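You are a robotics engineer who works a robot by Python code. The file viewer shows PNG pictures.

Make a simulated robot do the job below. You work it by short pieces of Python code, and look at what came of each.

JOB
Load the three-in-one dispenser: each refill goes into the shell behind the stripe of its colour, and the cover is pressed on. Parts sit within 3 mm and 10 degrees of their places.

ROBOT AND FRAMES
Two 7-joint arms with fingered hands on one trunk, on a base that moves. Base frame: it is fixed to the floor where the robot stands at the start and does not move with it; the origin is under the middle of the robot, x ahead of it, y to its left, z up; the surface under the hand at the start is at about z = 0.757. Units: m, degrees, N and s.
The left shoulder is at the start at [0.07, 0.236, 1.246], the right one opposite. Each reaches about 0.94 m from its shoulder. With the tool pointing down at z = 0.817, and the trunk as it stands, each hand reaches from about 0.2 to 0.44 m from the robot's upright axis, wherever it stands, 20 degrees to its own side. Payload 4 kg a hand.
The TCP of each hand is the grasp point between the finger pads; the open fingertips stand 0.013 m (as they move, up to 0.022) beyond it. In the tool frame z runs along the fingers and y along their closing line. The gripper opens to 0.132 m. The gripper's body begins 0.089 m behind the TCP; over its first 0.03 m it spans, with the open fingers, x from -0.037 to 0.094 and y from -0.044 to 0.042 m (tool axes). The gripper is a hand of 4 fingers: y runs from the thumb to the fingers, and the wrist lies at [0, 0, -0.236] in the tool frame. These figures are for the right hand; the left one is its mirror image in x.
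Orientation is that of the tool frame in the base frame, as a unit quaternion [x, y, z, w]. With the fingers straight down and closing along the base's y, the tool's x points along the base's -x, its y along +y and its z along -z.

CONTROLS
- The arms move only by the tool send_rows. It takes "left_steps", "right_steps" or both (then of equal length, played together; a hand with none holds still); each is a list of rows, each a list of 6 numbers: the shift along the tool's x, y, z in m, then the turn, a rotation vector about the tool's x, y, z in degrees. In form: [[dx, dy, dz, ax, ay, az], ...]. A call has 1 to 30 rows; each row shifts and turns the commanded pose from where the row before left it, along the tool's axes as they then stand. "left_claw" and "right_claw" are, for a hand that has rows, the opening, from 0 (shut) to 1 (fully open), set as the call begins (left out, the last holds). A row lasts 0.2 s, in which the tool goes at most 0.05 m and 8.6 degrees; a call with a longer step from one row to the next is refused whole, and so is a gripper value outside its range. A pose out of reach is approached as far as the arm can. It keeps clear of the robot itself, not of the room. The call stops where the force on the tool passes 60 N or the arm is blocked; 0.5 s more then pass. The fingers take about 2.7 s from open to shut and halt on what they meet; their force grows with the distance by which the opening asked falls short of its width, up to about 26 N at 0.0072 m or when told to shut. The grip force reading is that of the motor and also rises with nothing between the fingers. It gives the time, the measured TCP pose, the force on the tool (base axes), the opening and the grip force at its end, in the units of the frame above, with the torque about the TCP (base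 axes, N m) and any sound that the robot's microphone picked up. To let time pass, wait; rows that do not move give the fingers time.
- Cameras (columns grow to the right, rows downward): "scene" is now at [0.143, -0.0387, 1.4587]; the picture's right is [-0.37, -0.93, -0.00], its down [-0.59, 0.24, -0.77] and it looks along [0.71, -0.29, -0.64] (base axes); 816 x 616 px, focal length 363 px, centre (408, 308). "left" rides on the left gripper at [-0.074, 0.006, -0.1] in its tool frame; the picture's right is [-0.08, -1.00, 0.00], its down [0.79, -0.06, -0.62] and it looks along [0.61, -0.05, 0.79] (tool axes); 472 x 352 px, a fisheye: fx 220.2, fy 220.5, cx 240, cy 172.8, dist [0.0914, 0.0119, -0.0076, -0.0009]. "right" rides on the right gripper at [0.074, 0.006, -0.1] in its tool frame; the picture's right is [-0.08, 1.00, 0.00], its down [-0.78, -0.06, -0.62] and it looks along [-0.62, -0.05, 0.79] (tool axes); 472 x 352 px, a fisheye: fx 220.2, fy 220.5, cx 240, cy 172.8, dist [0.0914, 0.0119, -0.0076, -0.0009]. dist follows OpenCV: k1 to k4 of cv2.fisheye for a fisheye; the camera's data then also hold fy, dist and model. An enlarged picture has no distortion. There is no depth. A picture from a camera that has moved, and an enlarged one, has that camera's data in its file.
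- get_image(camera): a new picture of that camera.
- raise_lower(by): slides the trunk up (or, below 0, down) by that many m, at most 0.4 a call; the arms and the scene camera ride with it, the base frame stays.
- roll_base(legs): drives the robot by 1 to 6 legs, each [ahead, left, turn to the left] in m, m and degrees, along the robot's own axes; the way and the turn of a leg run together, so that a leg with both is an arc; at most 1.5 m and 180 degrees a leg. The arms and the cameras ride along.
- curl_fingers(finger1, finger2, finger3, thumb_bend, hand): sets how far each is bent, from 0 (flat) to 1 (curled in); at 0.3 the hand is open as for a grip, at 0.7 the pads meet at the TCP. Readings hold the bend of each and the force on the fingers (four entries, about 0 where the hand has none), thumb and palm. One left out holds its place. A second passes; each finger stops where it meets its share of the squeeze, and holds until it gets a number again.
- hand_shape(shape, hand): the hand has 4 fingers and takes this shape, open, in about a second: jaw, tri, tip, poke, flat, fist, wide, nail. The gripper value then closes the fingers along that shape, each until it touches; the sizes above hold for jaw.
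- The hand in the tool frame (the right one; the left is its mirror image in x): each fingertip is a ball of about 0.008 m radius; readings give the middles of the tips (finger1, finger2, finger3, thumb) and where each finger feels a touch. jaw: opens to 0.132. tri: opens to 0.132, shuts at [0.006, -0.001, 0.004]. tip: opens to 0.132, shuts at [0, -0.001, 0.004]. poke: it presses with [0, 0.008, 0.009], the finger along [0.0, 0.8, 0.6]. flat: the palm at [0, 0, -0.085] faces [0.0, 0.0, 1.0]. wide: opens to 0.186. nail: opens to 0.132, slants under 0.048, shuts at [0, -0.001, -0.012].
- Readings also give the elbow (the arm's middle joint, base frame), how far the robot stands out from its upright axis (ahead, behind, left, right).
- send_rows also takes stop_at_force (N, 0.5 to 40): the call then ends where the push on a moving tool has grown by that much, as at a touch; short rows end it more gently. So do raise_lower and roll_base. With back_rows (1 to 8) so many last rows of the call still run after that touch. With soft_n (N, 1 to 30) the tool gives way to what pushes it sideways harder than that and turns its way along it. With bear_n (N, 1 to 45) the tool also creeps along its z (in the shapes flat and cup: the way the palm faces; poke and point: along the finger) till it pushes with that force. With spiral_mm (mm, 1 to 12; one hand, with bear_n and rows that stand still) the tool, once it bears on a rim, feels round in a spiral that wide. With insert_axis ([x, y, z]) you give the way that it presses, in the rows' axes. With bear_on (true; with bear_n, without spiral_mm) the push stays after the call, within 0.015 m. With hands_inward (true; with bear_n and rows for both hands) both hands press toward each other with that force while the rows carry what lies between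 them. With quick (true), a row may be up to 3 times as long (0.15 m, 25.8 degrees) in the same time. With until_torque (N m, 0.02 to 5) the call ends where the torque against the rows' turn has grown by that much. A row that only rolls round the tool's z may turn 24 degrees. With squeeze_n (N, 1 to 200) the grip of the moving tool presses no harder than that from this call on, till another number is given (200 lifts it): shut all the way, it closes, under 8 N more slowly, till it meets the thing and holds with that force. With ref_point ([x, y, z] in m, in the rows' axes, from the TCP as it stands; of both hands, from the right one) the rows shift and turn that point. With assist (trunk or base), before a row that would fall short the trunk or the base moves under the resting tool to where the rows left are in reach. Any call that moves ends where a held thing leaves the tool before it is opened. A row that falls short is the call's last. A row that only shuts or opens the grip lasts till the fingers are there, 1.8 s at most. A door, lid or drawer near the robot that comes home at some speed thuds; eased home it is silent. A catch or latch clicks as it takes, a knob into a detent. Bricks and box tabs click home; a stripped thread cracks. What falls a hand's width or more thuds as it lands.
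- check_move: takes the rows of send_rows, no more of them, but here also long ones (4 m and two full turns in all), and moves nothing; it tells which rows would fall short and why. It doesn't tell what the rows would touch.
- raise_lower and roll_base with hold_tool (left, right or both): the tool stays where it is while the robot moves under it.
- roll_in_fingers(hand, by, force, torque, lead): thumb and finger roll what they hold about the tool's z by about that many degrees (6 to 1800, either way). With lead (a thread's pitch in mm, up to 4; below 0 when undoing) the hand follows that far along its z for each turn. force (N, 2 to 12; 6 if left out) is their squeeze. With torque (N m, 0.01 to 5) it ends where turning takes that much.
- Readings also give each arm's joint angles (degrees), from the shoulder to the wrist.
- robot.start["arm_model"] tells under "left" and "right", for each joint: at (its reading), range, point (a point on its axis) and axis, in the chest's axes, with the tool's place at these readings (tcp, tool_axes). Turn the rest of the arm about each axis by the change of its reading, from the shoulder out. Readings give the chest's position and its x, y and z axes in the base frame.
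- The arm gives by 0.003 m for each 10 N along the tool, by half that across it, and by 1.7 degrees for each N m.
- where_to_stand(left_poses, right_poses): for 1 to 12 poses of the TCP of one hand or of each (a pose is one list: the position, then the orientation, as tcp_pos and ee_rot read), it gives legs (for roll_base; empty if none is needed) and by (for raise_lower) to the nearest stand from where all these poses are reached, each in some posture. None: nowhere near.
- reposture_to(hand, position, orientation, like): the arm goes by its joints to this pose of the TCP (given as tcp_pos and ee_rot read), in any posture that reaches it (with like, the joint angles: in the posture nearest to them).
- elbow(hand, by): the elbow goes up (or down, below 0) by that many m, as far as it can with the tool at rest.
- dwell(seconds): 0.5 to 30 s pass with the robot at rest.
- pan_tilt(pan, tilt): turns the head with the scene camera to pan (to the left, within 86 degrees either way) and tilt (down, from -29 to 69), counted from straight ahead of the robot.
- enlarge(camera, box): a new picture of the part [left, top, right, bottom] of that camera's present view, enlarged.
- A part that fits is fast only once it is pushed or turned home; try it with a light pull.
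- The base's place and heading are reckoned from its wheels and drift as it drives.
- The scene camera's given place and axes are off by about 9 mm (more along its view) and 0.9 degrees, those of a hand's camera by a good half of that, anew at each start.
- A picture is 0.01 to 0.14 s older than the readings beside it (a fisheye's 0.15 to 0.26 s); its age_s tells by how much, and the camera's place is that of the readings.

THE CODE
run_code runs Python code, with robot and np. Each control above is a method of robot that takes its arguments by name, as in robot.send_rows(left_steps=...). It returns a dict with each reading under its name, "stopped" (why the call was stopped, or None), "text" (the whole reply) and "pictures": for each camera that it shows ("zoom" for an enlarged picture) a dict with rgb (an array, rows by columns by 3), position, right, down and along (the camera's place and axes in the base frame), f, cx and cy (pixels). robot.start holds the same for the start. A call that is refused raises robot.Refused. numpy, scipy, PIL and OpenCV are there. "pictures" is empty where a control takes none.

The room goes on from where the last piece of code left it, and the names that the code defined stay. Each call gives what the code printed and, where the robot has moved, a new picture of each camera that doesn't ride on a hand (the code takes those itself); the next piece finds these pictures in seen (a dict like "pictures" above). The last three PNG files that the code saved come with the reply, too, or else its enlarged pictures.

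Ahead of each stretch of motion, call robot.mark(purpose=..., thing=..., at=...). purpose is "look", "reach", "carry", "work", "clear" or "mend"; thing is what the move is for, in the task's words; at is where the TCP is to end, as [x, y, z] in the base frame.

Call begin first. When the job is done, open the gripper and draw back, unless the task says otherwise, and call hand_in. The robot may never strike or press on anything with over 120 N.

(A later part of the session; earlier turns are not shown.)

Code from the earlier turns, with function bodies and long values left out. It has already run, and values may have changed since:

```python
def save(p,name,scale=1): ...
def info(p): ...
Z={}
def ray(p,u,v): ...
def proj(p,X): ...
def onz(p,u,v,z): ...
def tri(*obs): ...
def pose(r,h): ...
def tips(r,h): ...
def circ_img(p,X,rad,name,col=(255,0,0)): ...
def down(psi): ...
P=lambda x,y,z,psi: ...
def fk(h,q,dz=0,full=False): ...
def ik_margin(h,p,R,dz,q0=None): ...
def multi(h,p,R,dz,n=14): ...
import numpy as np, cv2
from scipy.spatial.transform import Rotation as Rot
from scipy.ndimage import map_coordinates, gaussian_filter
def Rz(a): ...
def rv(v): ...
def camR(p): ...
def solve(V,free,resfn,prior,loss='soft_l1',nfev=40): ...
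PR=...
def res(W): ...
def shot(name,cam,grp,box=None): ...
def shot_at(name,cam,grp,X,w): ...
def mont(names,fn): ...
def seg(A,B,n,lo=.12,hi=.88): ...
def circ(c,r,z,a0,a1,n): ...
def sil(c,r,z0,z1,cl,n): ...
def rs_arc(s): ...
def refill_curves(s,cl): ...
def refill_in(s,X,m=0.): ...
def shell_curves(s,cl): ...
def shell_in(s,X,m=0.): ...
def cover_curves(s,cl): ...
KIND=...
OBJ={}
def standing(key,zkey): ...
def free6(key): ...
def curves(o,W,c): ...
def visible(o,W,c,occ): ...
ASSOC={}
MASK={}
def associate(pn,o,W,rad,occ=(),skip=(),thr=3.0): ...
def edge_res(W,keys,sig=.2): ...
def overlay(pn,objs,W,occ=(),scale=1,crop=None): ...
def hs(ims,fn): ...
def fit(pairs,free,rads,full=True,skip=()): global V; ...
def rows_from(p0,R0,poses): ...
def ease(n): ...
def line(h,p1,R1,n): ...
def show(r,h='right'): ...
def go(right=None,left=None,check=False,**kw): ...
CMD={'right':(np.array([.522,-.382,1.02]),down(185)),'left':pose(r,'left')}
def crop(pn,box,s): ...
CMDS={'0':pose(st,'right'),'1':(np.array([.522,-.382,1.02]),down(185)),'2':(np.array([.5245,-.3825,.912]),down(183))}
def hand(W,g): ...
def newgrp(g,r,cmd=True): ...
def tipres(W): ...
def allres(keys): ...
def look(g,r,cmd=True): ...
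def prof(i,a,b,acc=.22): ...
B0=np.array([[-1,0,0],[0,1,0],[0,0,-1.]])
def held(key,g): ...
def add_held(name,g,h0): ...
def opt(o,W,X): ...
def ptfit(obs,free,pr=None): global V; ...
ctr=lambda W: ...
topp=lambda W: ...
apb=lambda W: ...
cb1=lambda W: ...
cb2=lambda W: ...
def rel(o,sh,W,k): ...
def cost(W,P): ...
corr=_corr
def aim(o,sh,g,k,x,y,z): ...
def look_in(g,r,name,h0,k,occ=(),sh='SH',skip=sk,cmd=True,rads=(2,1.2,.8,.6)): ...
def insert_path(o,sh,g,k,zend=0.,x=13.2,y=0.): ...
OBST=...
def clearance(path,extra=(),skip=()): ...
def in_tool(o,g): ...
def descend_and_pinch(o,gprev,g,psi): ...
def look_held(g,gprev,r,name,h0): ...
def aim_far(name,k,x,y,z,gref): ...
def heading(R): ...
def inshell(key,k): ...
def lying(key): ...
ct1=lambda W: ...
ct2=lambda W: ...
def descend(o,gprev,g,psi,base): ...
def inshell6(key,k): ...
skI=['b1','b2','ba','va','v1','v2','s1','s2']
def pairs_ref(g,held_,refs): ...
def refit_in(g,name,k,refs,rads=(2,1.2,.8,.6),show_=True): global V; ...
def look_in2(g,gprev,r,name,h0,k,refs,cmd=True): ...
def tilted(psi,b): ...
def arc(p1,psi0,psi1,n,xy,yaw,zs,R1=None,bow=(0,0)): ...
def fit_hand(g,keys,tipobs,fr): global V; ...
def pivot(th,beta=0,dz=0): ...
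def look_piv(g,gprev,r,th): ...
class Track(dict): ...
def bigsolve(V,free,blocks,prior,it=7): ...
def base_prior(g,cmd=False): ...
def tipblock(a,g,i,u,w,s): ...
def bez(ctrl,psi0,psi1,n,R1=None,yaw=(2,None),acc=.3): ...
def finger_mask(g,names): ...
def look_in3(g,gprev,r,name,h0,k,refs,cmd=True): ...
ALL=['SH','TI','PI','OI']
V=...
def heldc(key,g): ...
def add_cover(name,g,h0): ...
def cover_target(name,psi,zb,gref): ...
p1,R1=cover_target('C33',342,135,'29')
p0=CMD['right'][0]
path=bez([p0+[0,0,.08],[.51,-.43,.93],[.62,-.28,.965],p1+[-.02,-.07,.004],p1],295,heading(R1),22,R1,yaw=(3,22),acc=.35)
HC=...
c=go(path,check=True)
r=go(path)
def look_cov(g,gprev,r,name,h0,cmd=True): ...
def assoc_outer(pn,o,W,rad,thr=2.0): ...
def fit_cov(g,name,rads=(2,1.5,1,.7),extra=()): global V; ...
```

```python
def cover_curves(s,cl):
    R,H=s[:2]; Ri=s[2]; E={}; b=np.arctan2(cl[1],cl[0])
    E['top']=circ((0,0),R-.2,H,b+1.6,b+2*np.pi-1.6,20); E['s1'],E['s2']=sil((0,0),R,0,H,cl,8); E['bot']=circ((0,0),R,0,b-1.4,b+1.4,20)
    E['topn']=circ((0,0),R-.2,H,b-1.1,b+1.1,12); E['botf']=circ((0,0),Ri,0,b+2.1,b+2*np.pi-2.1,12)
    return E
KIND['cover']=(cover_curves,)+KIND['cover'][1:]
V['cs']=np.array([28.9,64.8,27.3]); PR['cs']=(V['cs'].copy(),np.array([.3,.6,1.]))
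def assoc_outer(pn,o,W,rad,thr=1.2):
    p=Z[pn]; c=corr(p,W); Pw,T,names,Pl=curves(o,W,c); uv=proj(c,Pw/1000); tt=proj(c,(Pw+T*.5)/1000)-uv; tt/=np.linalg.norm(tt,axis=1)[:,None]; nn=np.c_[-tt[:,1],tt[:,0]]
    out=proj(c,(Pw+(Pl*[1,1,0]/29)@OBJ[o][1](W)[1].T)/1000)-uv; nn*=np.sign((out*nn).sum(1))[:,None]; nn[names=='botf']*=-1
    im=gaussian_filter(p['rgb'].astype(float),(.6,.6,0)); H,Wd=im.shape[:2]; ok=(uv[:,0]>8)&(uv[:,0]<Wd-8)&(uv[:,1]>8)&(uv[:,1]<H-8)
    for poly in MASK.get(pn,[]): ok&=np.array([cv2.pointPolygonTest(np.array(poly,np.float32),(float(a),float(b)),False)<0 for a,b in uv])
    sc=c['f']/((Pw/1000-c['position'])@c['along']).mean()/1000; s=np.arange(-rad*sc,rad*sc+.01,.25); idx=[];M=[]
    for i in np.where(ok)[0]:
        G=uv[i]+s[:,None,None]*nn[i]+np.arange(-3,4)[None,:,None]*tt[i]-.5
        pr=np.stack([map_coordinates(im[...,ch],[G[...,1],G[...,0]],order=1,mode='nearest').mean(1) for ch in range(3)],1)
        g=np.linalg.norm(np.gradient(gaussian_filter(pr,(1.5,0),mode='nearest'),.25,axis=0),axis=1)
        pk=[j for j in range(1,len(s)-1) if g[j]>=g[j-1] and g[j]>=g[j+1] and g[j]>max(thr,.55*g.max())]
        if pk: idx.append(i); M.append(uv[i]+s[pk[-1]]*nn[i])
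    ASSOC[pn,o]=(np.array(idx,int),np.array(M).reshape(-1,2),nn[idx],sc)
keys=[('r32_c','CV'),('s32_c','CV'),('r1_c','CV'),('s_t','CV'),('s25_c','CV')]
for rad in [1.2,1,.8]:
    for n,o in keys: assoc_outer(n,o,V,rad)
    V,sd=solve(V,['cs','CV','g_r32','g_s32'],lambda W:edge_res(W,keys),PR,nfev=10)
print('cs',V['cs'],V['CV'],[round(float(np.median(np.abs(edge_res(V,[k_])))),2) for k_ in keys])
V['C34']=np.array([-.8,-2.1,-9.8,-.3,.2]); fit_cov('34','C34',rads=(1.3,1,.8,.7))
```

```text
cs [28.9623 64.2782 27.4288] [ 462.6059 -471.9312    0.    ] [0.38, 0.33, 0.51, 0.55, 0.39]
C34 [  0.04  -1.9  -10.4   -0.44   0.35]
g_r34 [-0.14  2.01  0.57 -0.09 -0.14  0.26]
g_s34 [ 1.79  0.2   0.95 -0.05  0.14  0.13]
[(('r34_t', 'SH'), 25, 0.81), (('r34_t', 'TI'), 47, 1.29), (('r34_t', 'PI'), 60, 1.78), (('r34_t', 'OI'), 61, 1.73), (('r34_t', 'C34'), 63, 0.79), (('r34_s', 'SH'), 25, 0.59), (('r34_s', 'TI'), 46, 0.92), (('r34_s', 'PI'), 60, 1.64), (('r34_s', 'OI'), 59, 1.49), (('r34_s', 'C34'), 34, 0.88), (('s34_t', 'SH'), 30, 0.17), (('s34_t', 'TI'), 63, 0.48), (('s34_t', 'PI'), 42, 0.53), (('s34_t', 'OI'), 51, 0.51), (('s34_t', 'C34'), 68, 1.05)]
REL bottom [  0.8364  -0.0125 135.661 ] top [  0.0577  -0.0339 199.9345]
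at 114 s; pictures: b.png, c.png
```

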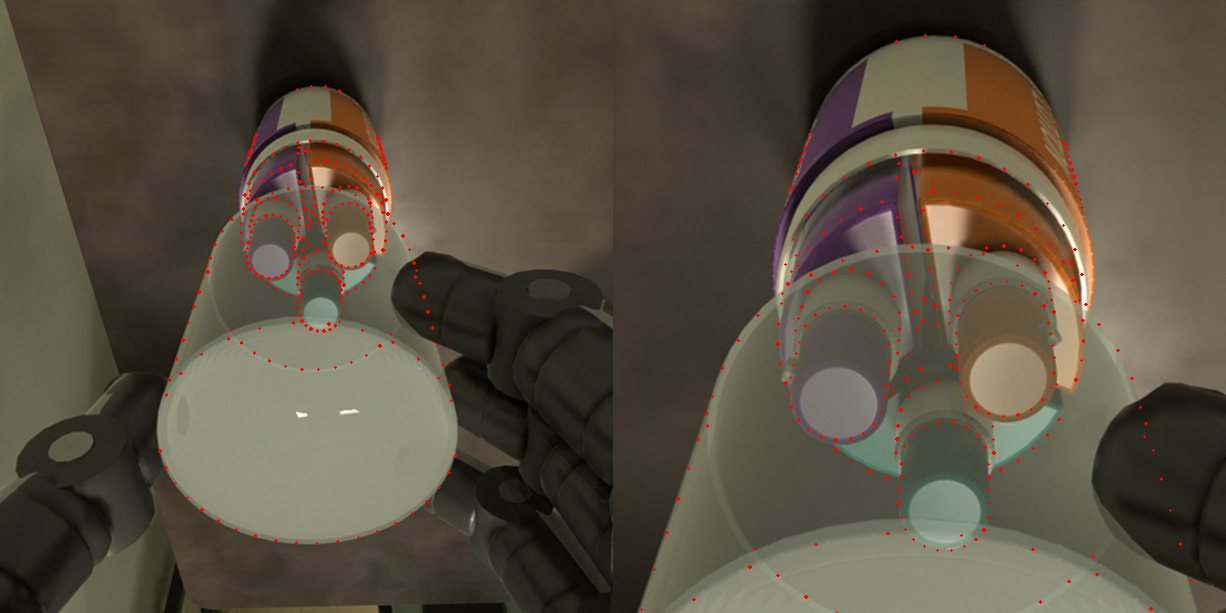

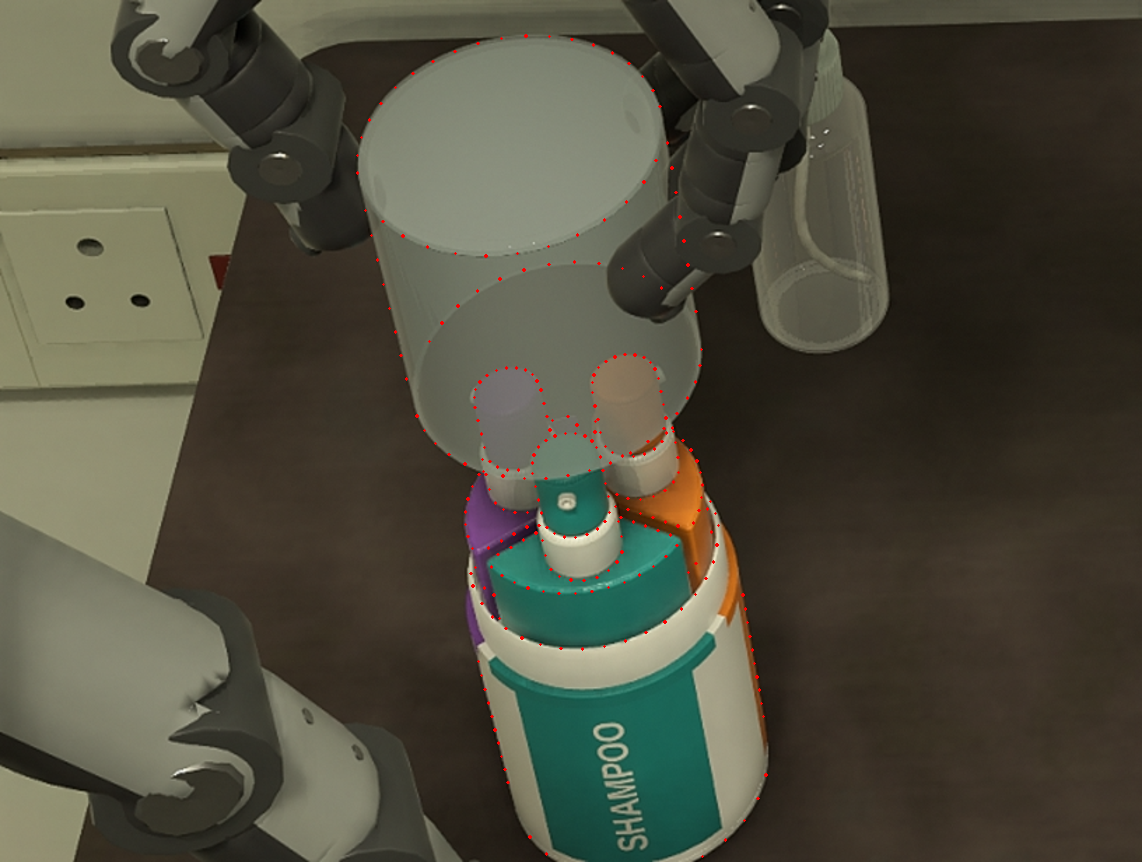

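```python
def aimc(name,g,z,frac=1.,dxy=(0,0)):
    t,R=OBJ[name][1](V); ts=OBJ['SH'][1](V)[0]; p,Rh=hand(V,g); w=np.cross(R[:,2],[0,0,1]); D=Rot.from_rotvec(w*frac)
    pn=ts+[dxy[0],dxy[1],z]+D.apply(p-t); pc,Rcm=CMDS[g]; return pc+(pn-p)/1000,D*Rcm
path=[aimc('C34','34',z,.6) for z in [131,122,112,103,97,92,86,81.5]]
r=go(path,stop_at_force=3); show(r)
look_cov('35','34',r,'C35',V['C34'],cmd=not r['stopped'])
```

```text
right_steps 8 max step 0.01 0.42
t 116.9 stopped None
  right tcp_pos [0.6661, -0.0817, 0.8939]
  right ee_rot [0.987, -0.158, -0.004, 0.002]
  right force [-0.5, -0.6, -1.3]
  right wrist_torque [0.05, 0.03, -0.02]
  right gripper_width 0.0464
  right finger_force 14.2
  right finger forces [4.9, 4.1, 4.8, 0.0, 13.1, 0.1]
  right fingertips [[0.0227, 0.0234, 0.0054], [-0.0002, 0.0319, 0.0052], [-0.0225, 0.023, 0.005], [-0.0001, -0.0388, 0.0031]]
  right joint angles [99.6, 1.7, -123.6, 51.9, -68.8, 27.9, -109.4]
  right elbow [0.4157, -0.2211, 1.2784]
  chest [0.0055, -0.0002, 1.2358] []
grp 35 pic-cmd [-0.8 -1.3  2.6] read-cmd [ 0.5 -0.2  1.8]
at 117 s; pictures: scene, b.png, c.png
```

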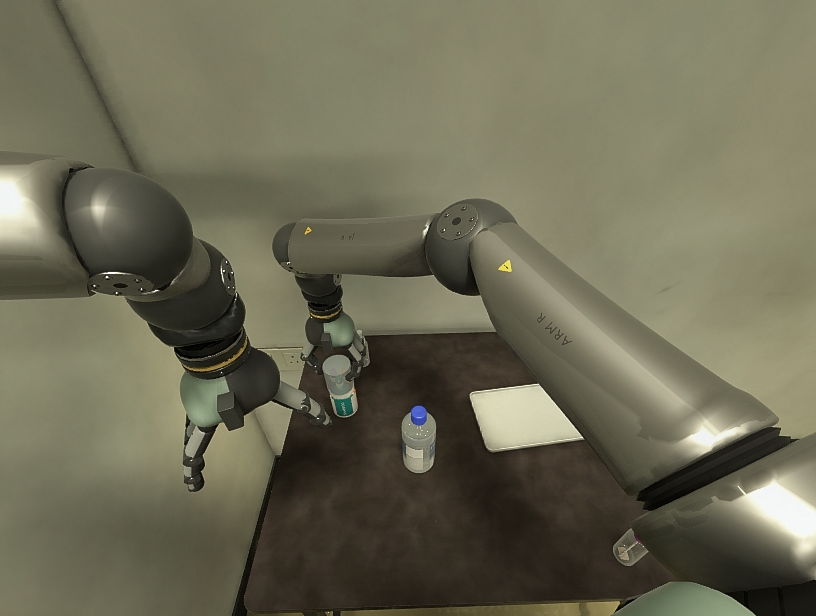

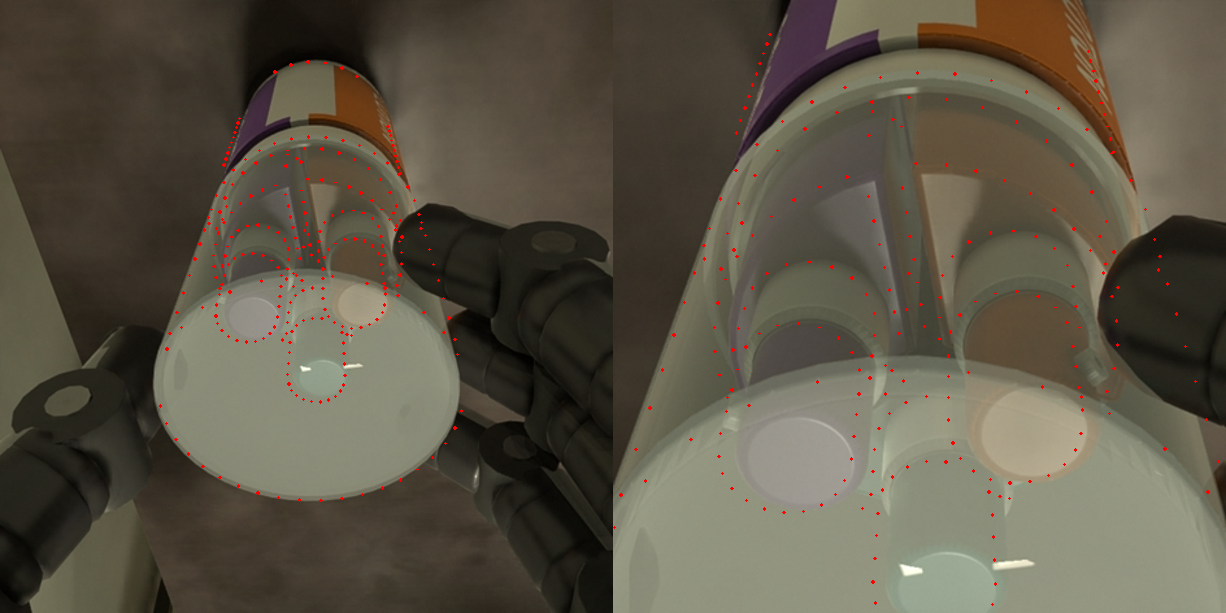

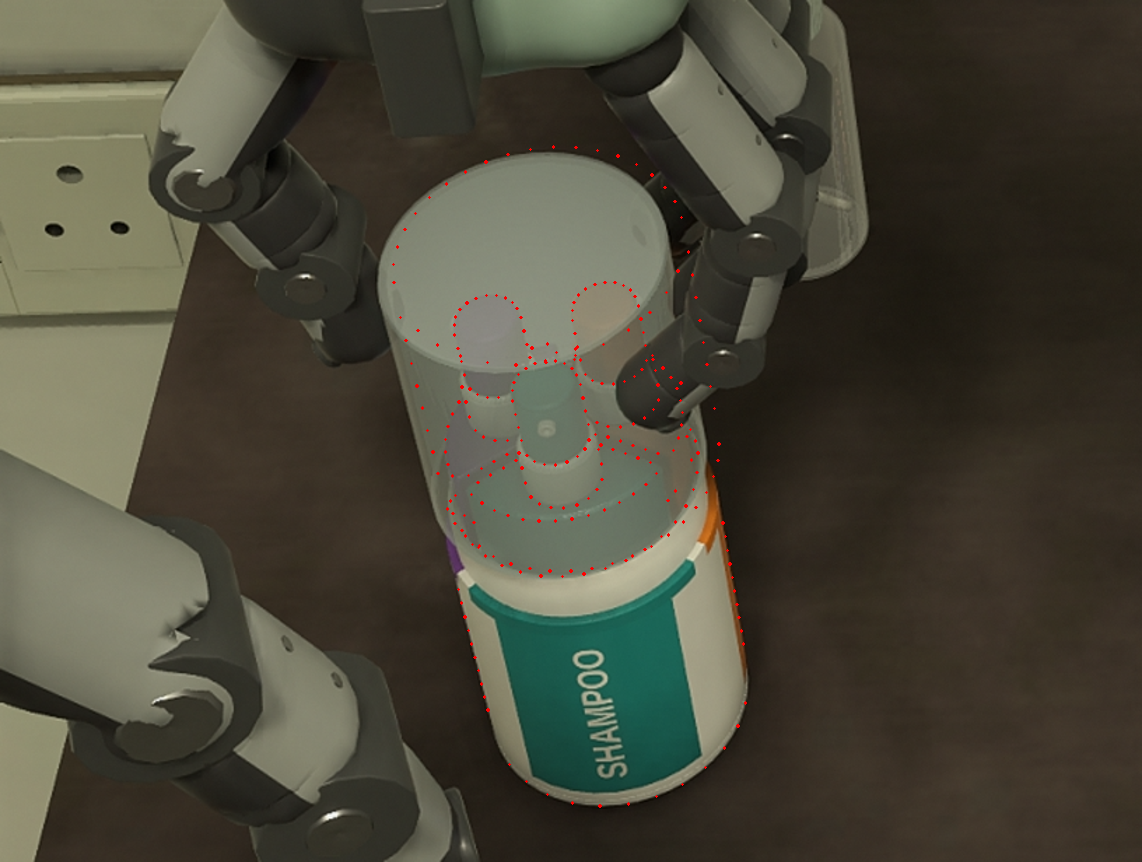

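```python
MASK['r35_t']=[[(298,150),(472,150),(472,472),(325,400),(345,260),(300,215)],[(0,245),(125,245),(120,400),(0,472)]]
MASK['r35_s']=[[(368,160),(472,160),(472,472),(400,330),(368,260)]]
MASK['s35_t']=[[(440,0),(620,0),(600,320),(435,315),(470,210),(465,130)]]
V['g_r35']=base_prior('35')+[-.3,2.2,-.8,0,0,.2]; V['C35']=V['C34']+[0,-.4,0,0,0]; PR['C35']=(V['C35'].copy(),np.array([.5,.7,.5,.4,.4]))
def fit_cov(g,name,rads=(2,1.5,1,.7),extra=(),skR=skI):
    global V
    ns=['r%s_t'%g,'r%s_s'%g,'s%s_t'%g]; keys=[(n,o) for n in ns for o in ALL+[name]]
    for rad in rads:
        for n,o in keys:
            if o==name: assoc_outer(n,o,V,max(rad,.8))
            else: associate(n,o,V,rad,[x for x in ALL if x!=o],skR if o!='SH' else ['rim','rimf','d0','d1','d2'],thr=1.5)
        V,sd=solve(V,[name,'g_r'+g,'g_s'+g]+list(extra),lambda W:edge_res(W,keys),PR,nfev=10)
    for k in [name,'g_r'+g,'g_s'+g]+list(extra): print(k,np.round(V[k],2))
    print([(k_,len(ASSOC[k_][0]),round(float(np.median(np.abs(edge_res(V,[k_])))),2)) for k_ in keys if len(ASSOC[k_][0])])
    t,R=OBJ[name][1](V); ts=OBJ['SH'][1](V)[0]; print('REL bottom',t-ts,'top',t+R[:,2]*V['cs'][1]-ts)
    hs([overlay(n,[name,'SH'],V,ALL,scale=1.3) for n in ns[:2]],'b.png'); hs([overlay(ns[2],[name,'SH'],V,ALL,scale=1.4)],'c.png')
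fit_cov('35','C35',rads=(1.5,1.2,1,.7),skR=skI+['t1','t2','ta'])
shot_at('s35_u','scene','35',np.r_[V['SH'][:2],V['ztab'][0]+80]/1000,50); save(Z['s35_u'],'a.png')
```

```text
C35 [ 0.19 -2.98 -9.45 -0.1  -0.61]
g_r35 [ 0.45  3.18 -0.04 -0.17 -0.15  0.31]
g_s35 [ 1.96 -0.4   0.71  0.04  0.14  0.07]
[(('r35_t', 'SH'), 26, 0.54), (('r35_t', 'TI'), 32, 1.23), (('r35_t', 'PI'), 40, 1.26), (('r35_t', 'OI'), 34, 1.31), (('r35_t', 'C35'), 59, 1.65), (('r35_s', 'SH'), 20, 0.32), (('r35_s', 'TI'), 23, 0.92), (('r35_s', 'PI'), 40, 1.15), (('r35_s', 'OI'), 36, 0.98), (('r35_s', 'C35'), 36, 1.24), (('s35_t', 'SH'), 32, 0.19), (('s35_t', 'TI'), 40, 0.49), (('s35_t', 'PI'), 29, 0.44), (('s35_t', 'OI'), 23, 0.41), (('s35_t', 'C35'), 63, 0.9)]
REL bottom [-0.1948  0.8023 81.7307] top [  0.8539   0.7972 146.0004]
at 117 s; pictures: b.png, c.png, a.png
```

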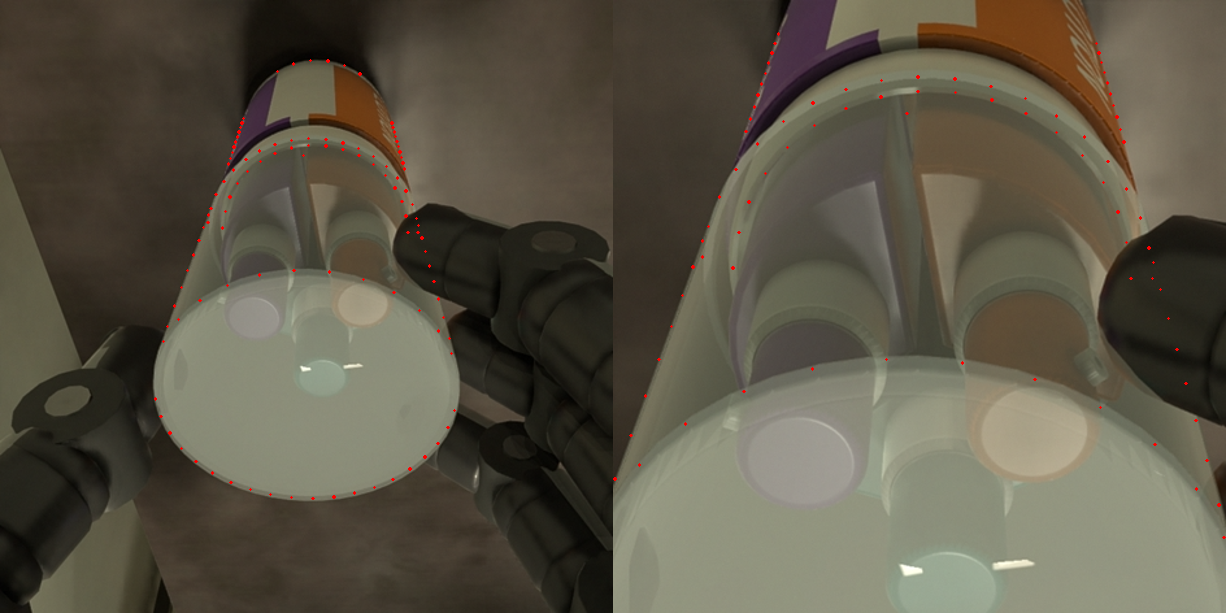

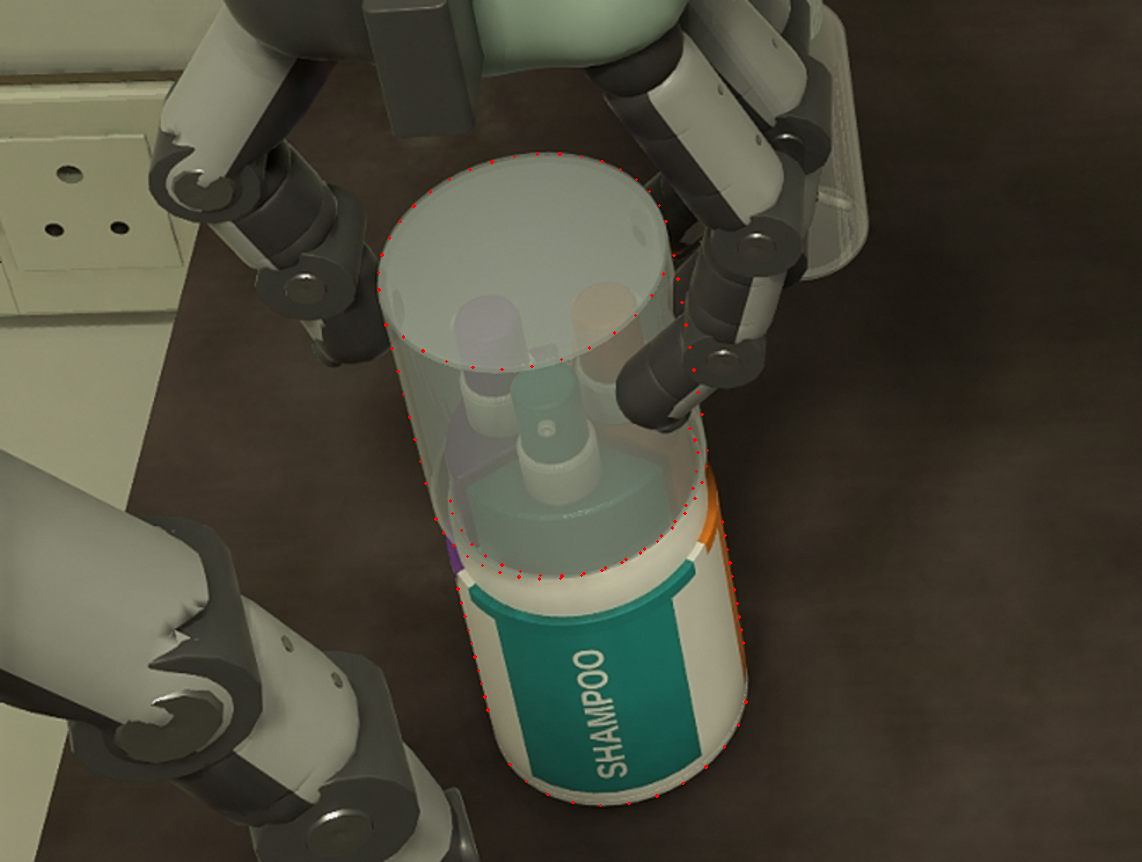

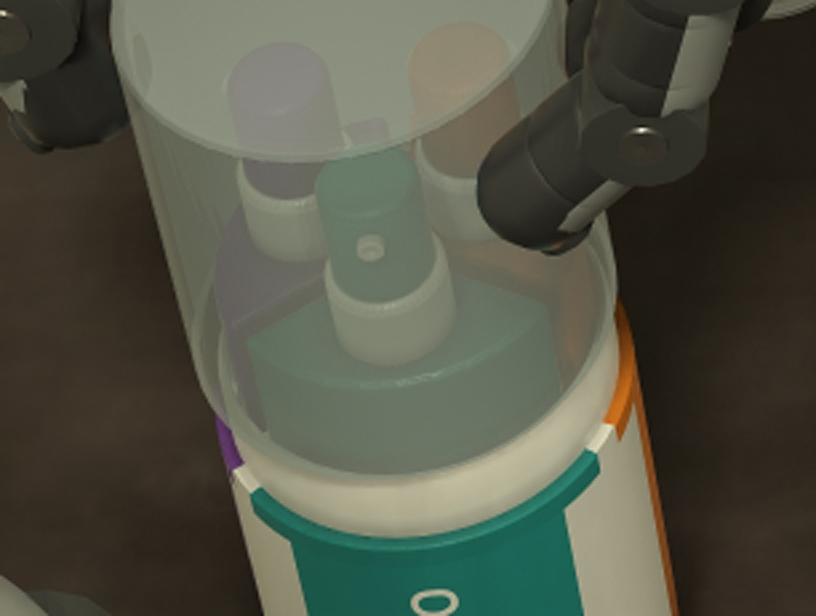

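```python
robot.mark(purpose="work",thing="cover",at=[.666,-.082,.876])
path=[aimc('C35','35',z,0.,(0,.1)) for z in [80.5,78.5,76.5,74.5,72.5,70.5,69,67.5,66,64.5,63,61.5,60]]
r=go(path,stop_at_force=12); show(r); print(r['text'][-500:])
look_cov('36','35',r,'C36',V['C35'],cmd=False)
shot_at('s36_u','scene','36',np.r_[V['SH'][:2],V['ztab'][0]+80]/1000,50); save(Z['s36_u'],'a.png')
```

```text
right_steps 13 max step 0.002 0.0
t 120.4 stopped stopped in row 13 (right hand): the force on the tool changed by as much as was asked; the commanded pose now lies on the row's line, as far along as the tool got
  right tcp_pos [0.6667, -0.0843, 0.8777]
  right ee_rot [0.987, -0.158, -0.003, 0.001]
  right force [-0.6, -0.1, 2.5]
  right wrist_torque [0.05, -0.02, -0.03]
  right gripper_width 0.0466
  right finger_force 13.6
  right finger forces [5.3, 4.6, 5.3, 0.0, 13.7, 0.1]
  right fingertips [[0.0227, 0.0234, 0.0054], [-0.0002, 0.0319, 0.0052], [-0.0225, 0.023, 0.005], [-0.0001, -0.0388, 0.0031]]
  right joint angles [98.2, 1.7, -124.1, 51.2, -67.7, 27.2, -109.4]
  right elbow [0.4152, -0.2168, 1.2657]
  chest [0.0055, 0.0001, 1.2365] []
 about the tool's z of: [290.0, -80.0]
trunk travel left (down, up): [-0.716, 0.224]
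robot x, y, heading: [0.001, -0.0001, -0.3]
stands out: [0.763, 0.288, 0.384, 0.307]
chest position: [0.0055, 0.0001, 1.2365]
chest axes: [[1.0, 0.0001, -0.0037], [-0.0001, 1.0, -0.0002], [0.0037, 0.0002, 1.0]]
head pan, tilt: [-21.9, 39.6]
heard: snap
stopped in row 13 (right hand): the force on the tool changed by as much as was asked; the commanded pose now lies on the row's line, as far along as the tool got
grp 36 pic-cmd [-1.3  1.4  1.9] read-cmd [0. 0. 0.]
at 120 s; pictures: scene, b.png, c.png, a.png
```

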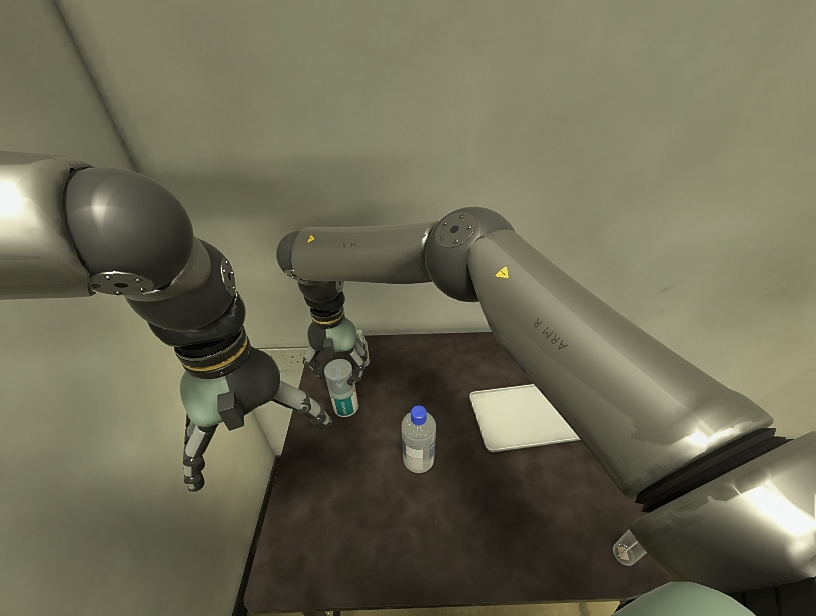

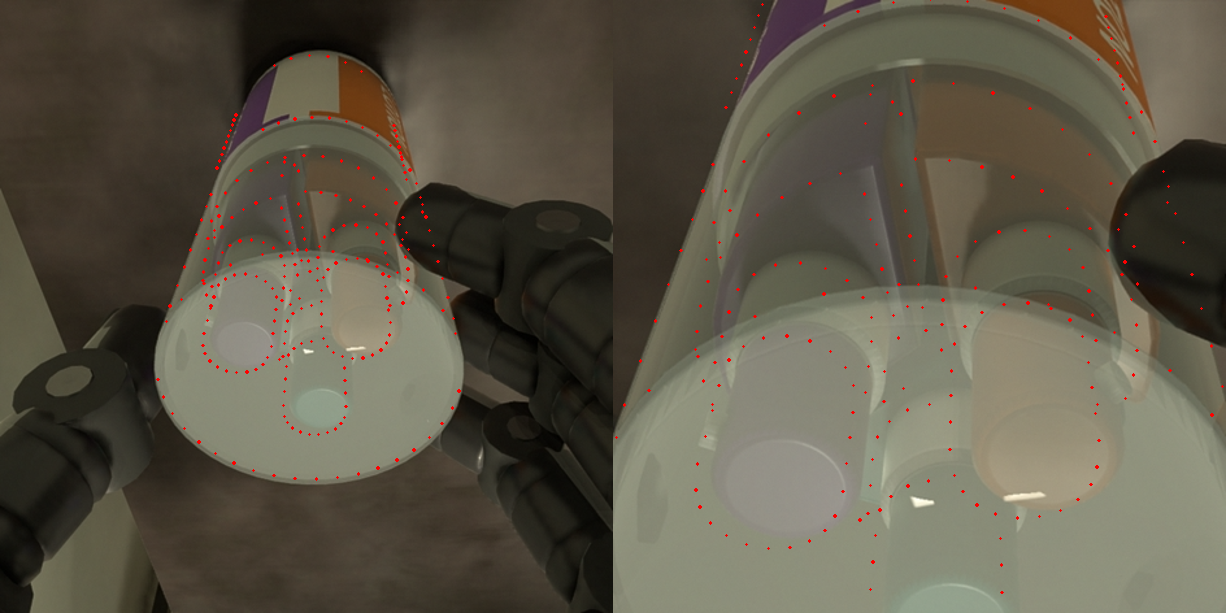

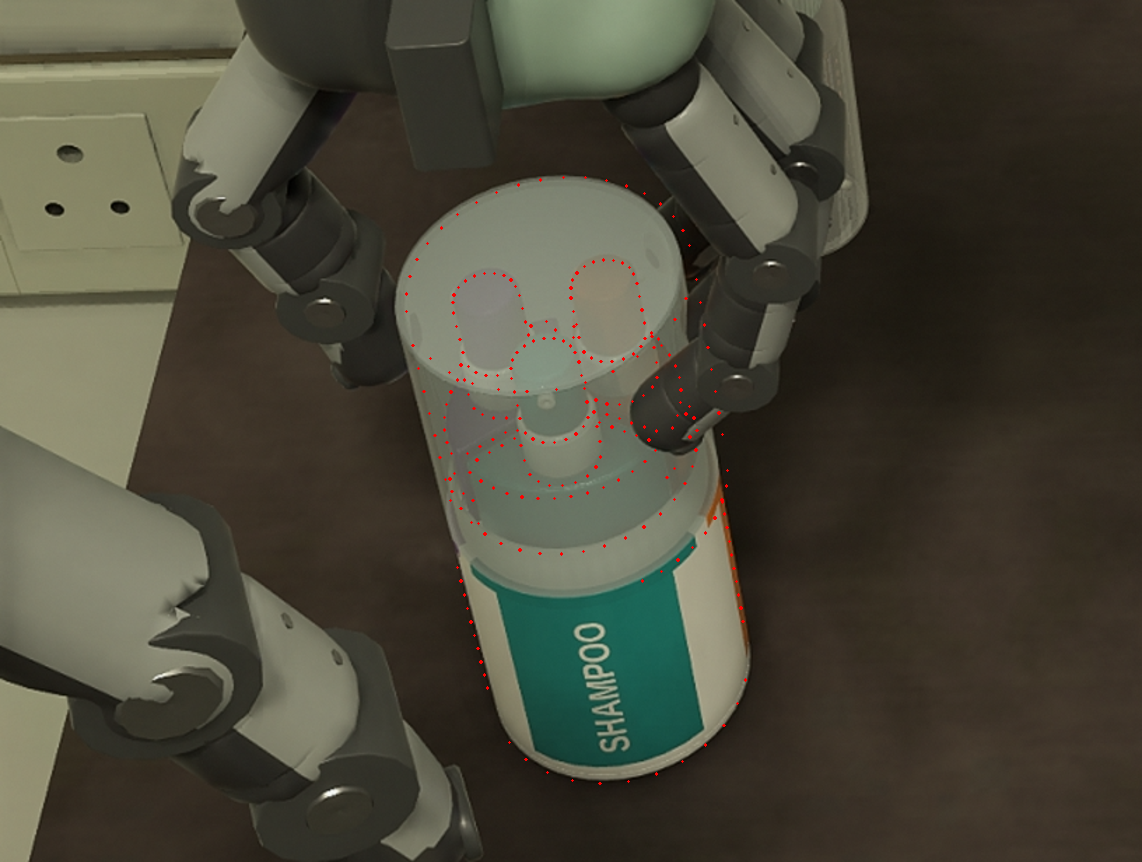

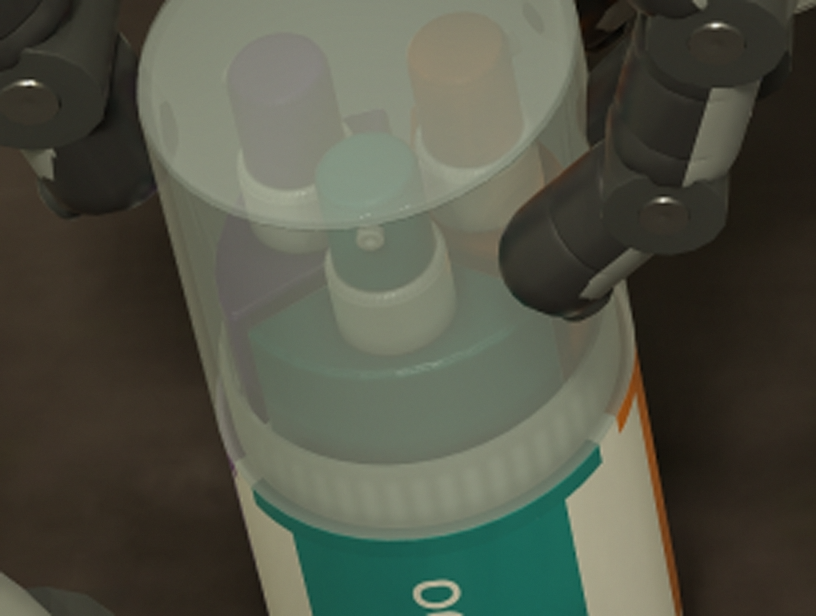

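```python
CMD['right']=(np.r_[path[-1][0][:2],r['right_tcp_pos'][2]],path[-1][1])
p0,R0=CMD['right']; pe=np.array([.60,-.20,1.01])
path=bez([p0+[0,0,.07],p0+[-.01,-.02,.125],pe],heading(R0),heading(R0)-10,12,yaw=(3,12),acc=.3)
OBST['shell']=(.666,-.079,.029,.89); print(clearance(path,skip=['shell'])); c=go(path,check=True); print(c['text'])
robot.mark(purpose="clear",thing="cover",at=[float(x) for x in pe])
r=go([CMD['right']],right_claw=0.68); print(r['right_gripper_width'],r['right_finger forces'])
if r['right_gripper_width']>.075 and 'every row is in reach' in c['text']:
    r=go(path,right_claw=1.0); show(r); print([l for l in r['text'].split('\n') if 'heard' in l])
    look('37',r); V['g_s37']=V['g_s35'].copy(); V['g_r37']=base_prior('37')
    s=np.r_[V['SH'][:2],V['ztab'][0]+68]/1000
    shot_at('s37_t','scene','37',s,90); shot_at('r37_t','right','37',s,90); shot('s37_all','scene','37',[230,300,816,616])
    save(Z['s37_t'],'a.png'); save(Z['r37_t'],'b.png',1.5); save(Z['s37_all'],'c.png')
```

```text
{'water': (0.084, 4), 'spray': (0.094, 1), 'violet': (0.3, 12), 'pink': (0.436, 12)}
right_steps 12 max step 0.0257 1.36
every row is in reach
right fingertips at the last pose, as now bent (base frame): [[0.609, -0.232, 1.005], [0.584, -0.229, 1.004], [0.568, -0.21, 1.004], [0.617, -0.167, 1.006]]
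right_steps 1 max step 0.0 0.0
0.0912 [0.0, 0.1, 0.0, 0.0, 0.1, 0.0]
right_steps 12 max step 0.0257 1.36
t 125.3 stopped None
  right tcp_pos [0.5996, -0.2013, 1.0089]
  right ee_rot [0.971, -0.24, 0.002, -0.002]
  right force [0.9, 0.5, -0.1]
  right wrist_torque [0.0, 0.02, 0.0]
  right gripper_width 0.132
  right finger_force 0.1
  right finger forces [0.1, 0.1, 0.1, 0.0, 0.1, 0.1]
  right fingertips [[0.0235, 0.074, 0.0057], [-0.0003, 0.0739, 0.0055], [-0.0226, 0.0735, 0.0045], [-0.0001, -0.0757, 0.0038]]
  right joint angles [119.0, 26.7, -123.0, 86.3, -72.3, 26.5, -95.9]
  right elbow [0.3602, -0.3687, 1.3823]
  chest [0.0052, -0.0005, 1.2373] []
[]
grp 37 pic-cmd [-1.5 -1.3 -0.1] read-cmd [-0.4 -1.3 -1.1]
at 125 s; pictures: scene, a.png, b.png, c.png
```

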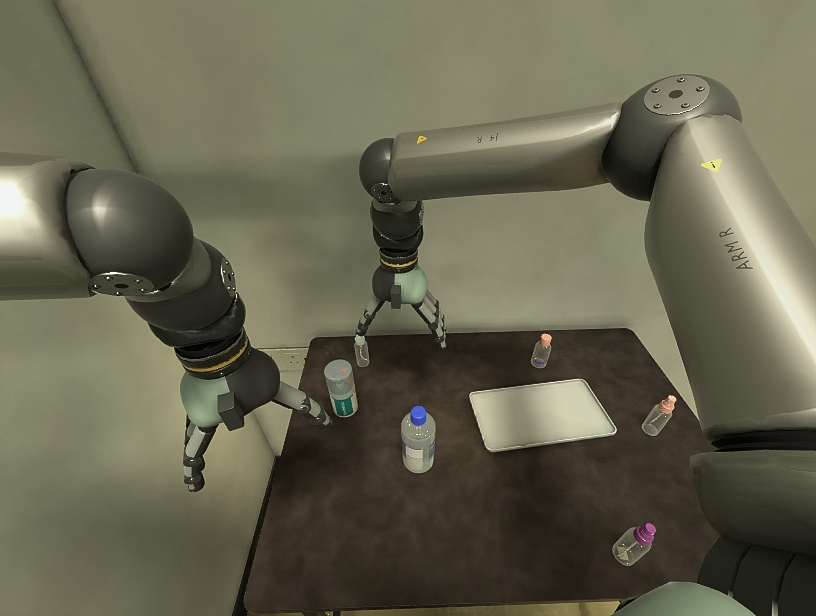

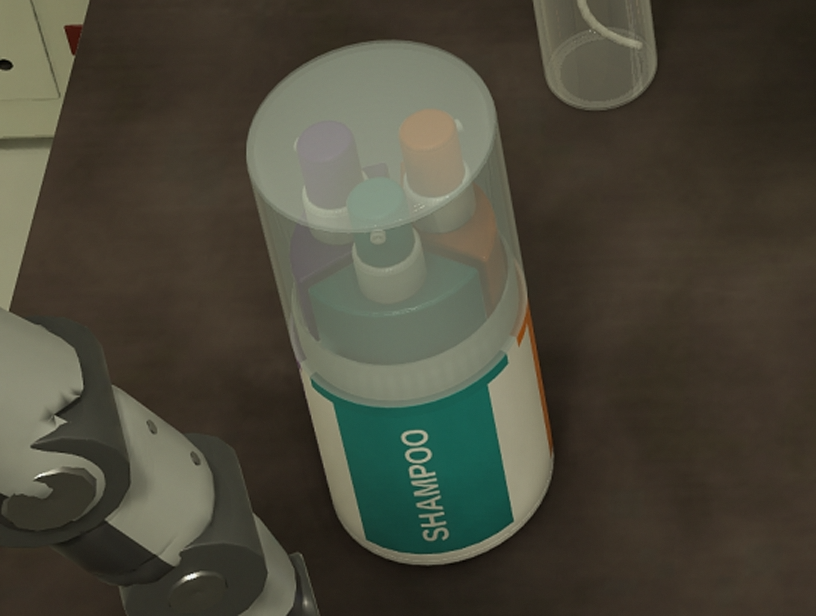

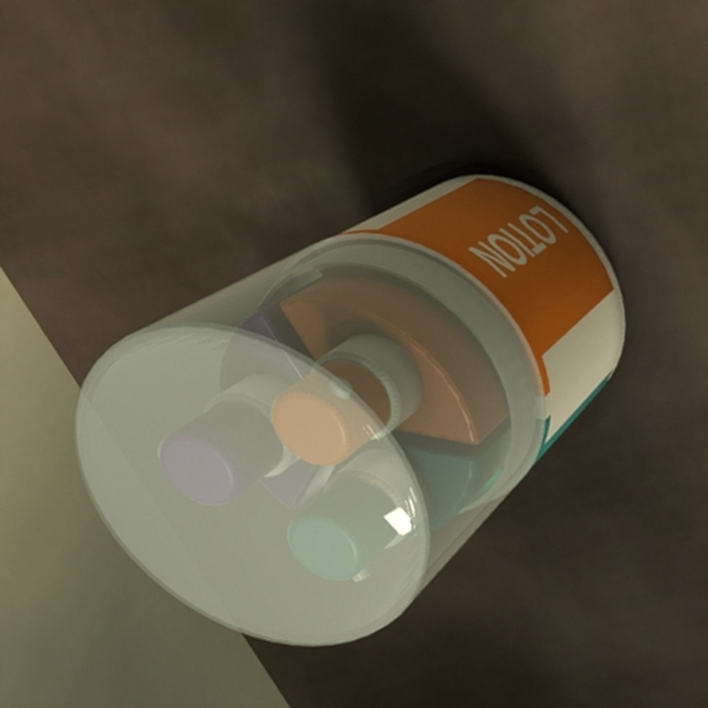

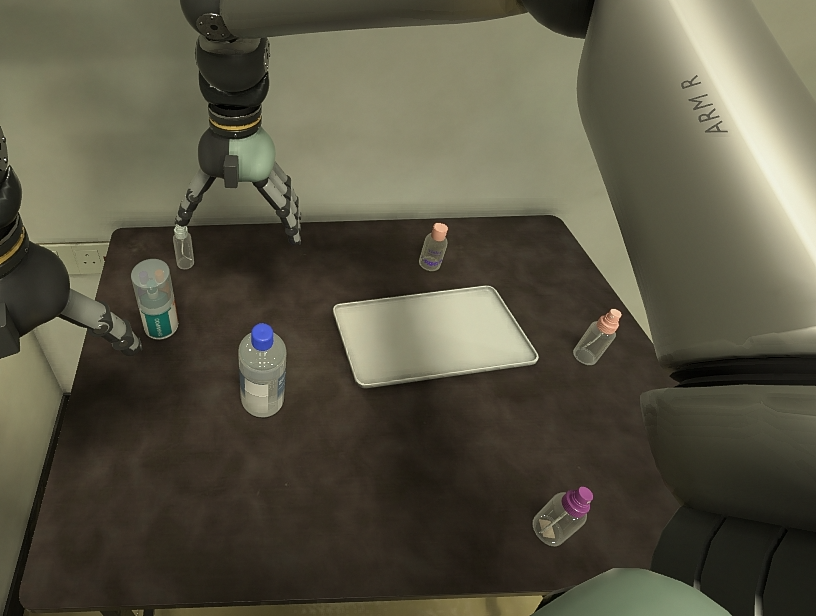

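```python
V['CF']=np.r_[V['SH'][:2],V['ztab'][0]+65.8,0,0,0]; OBJ['CF']=('cover',free6('CF')); PR['CF']=(V['CF'].copy(),np.array([3,3,3,3,3,.1]))
PR['g_s37']=(0,np.array([1.,1,1,.08,.08,.08])); PR['g_r37']=(base_prior('37'),np.array([2,2,1.2,.15,.15,.15]))
ns=['s37_t','r37_t']; keys=[(n,o) for n in ns for o in ALL+['CF']]
for rad in (2.5,1.5,1,.7):
    for n,o in keys:
        if o=='CF': assoc_outer(n,o,V,max(min(rad,1.5),.8))
        else: associate(n,o,V,rad,[x for x in ALL if x!=o],skI if o!='SH' else ['rimf','d0','d1','d2'],thr=1.5)
    V,sd=solve(V,['g_r37','g_s37']+(['CF'] if rad<2 else []),lambda W:edge_res(W,keys),PR,nfev=10)
t,R=OBJ['CF'][1](V); ts=OBJ['SH'][1](V)[0]; print('cover lip rel. shell',t-ts,'tilt',np.degrees(np.arccos(R[2,2])))
hs([overlay('s37_t',['CF','SH'],V,ALL),overlay('r37_t',['CF','SH'],V,ALL,scale=1.3)],'a.png')
```

```text
cover lip rel. shell [ 0.1923  0.0178 65.8915] tilt 0.12309828692892774
at 125 s; pictures: a.png
```

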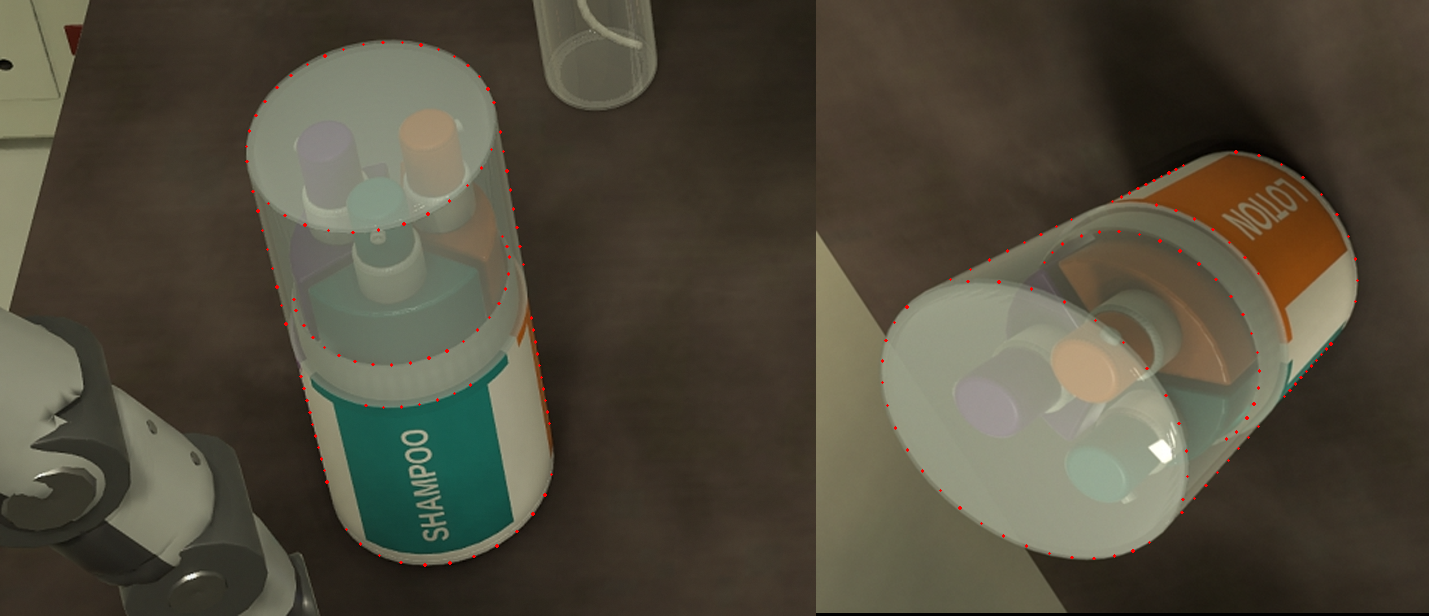

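Request:
hand_in()

```text
Handed in.
```

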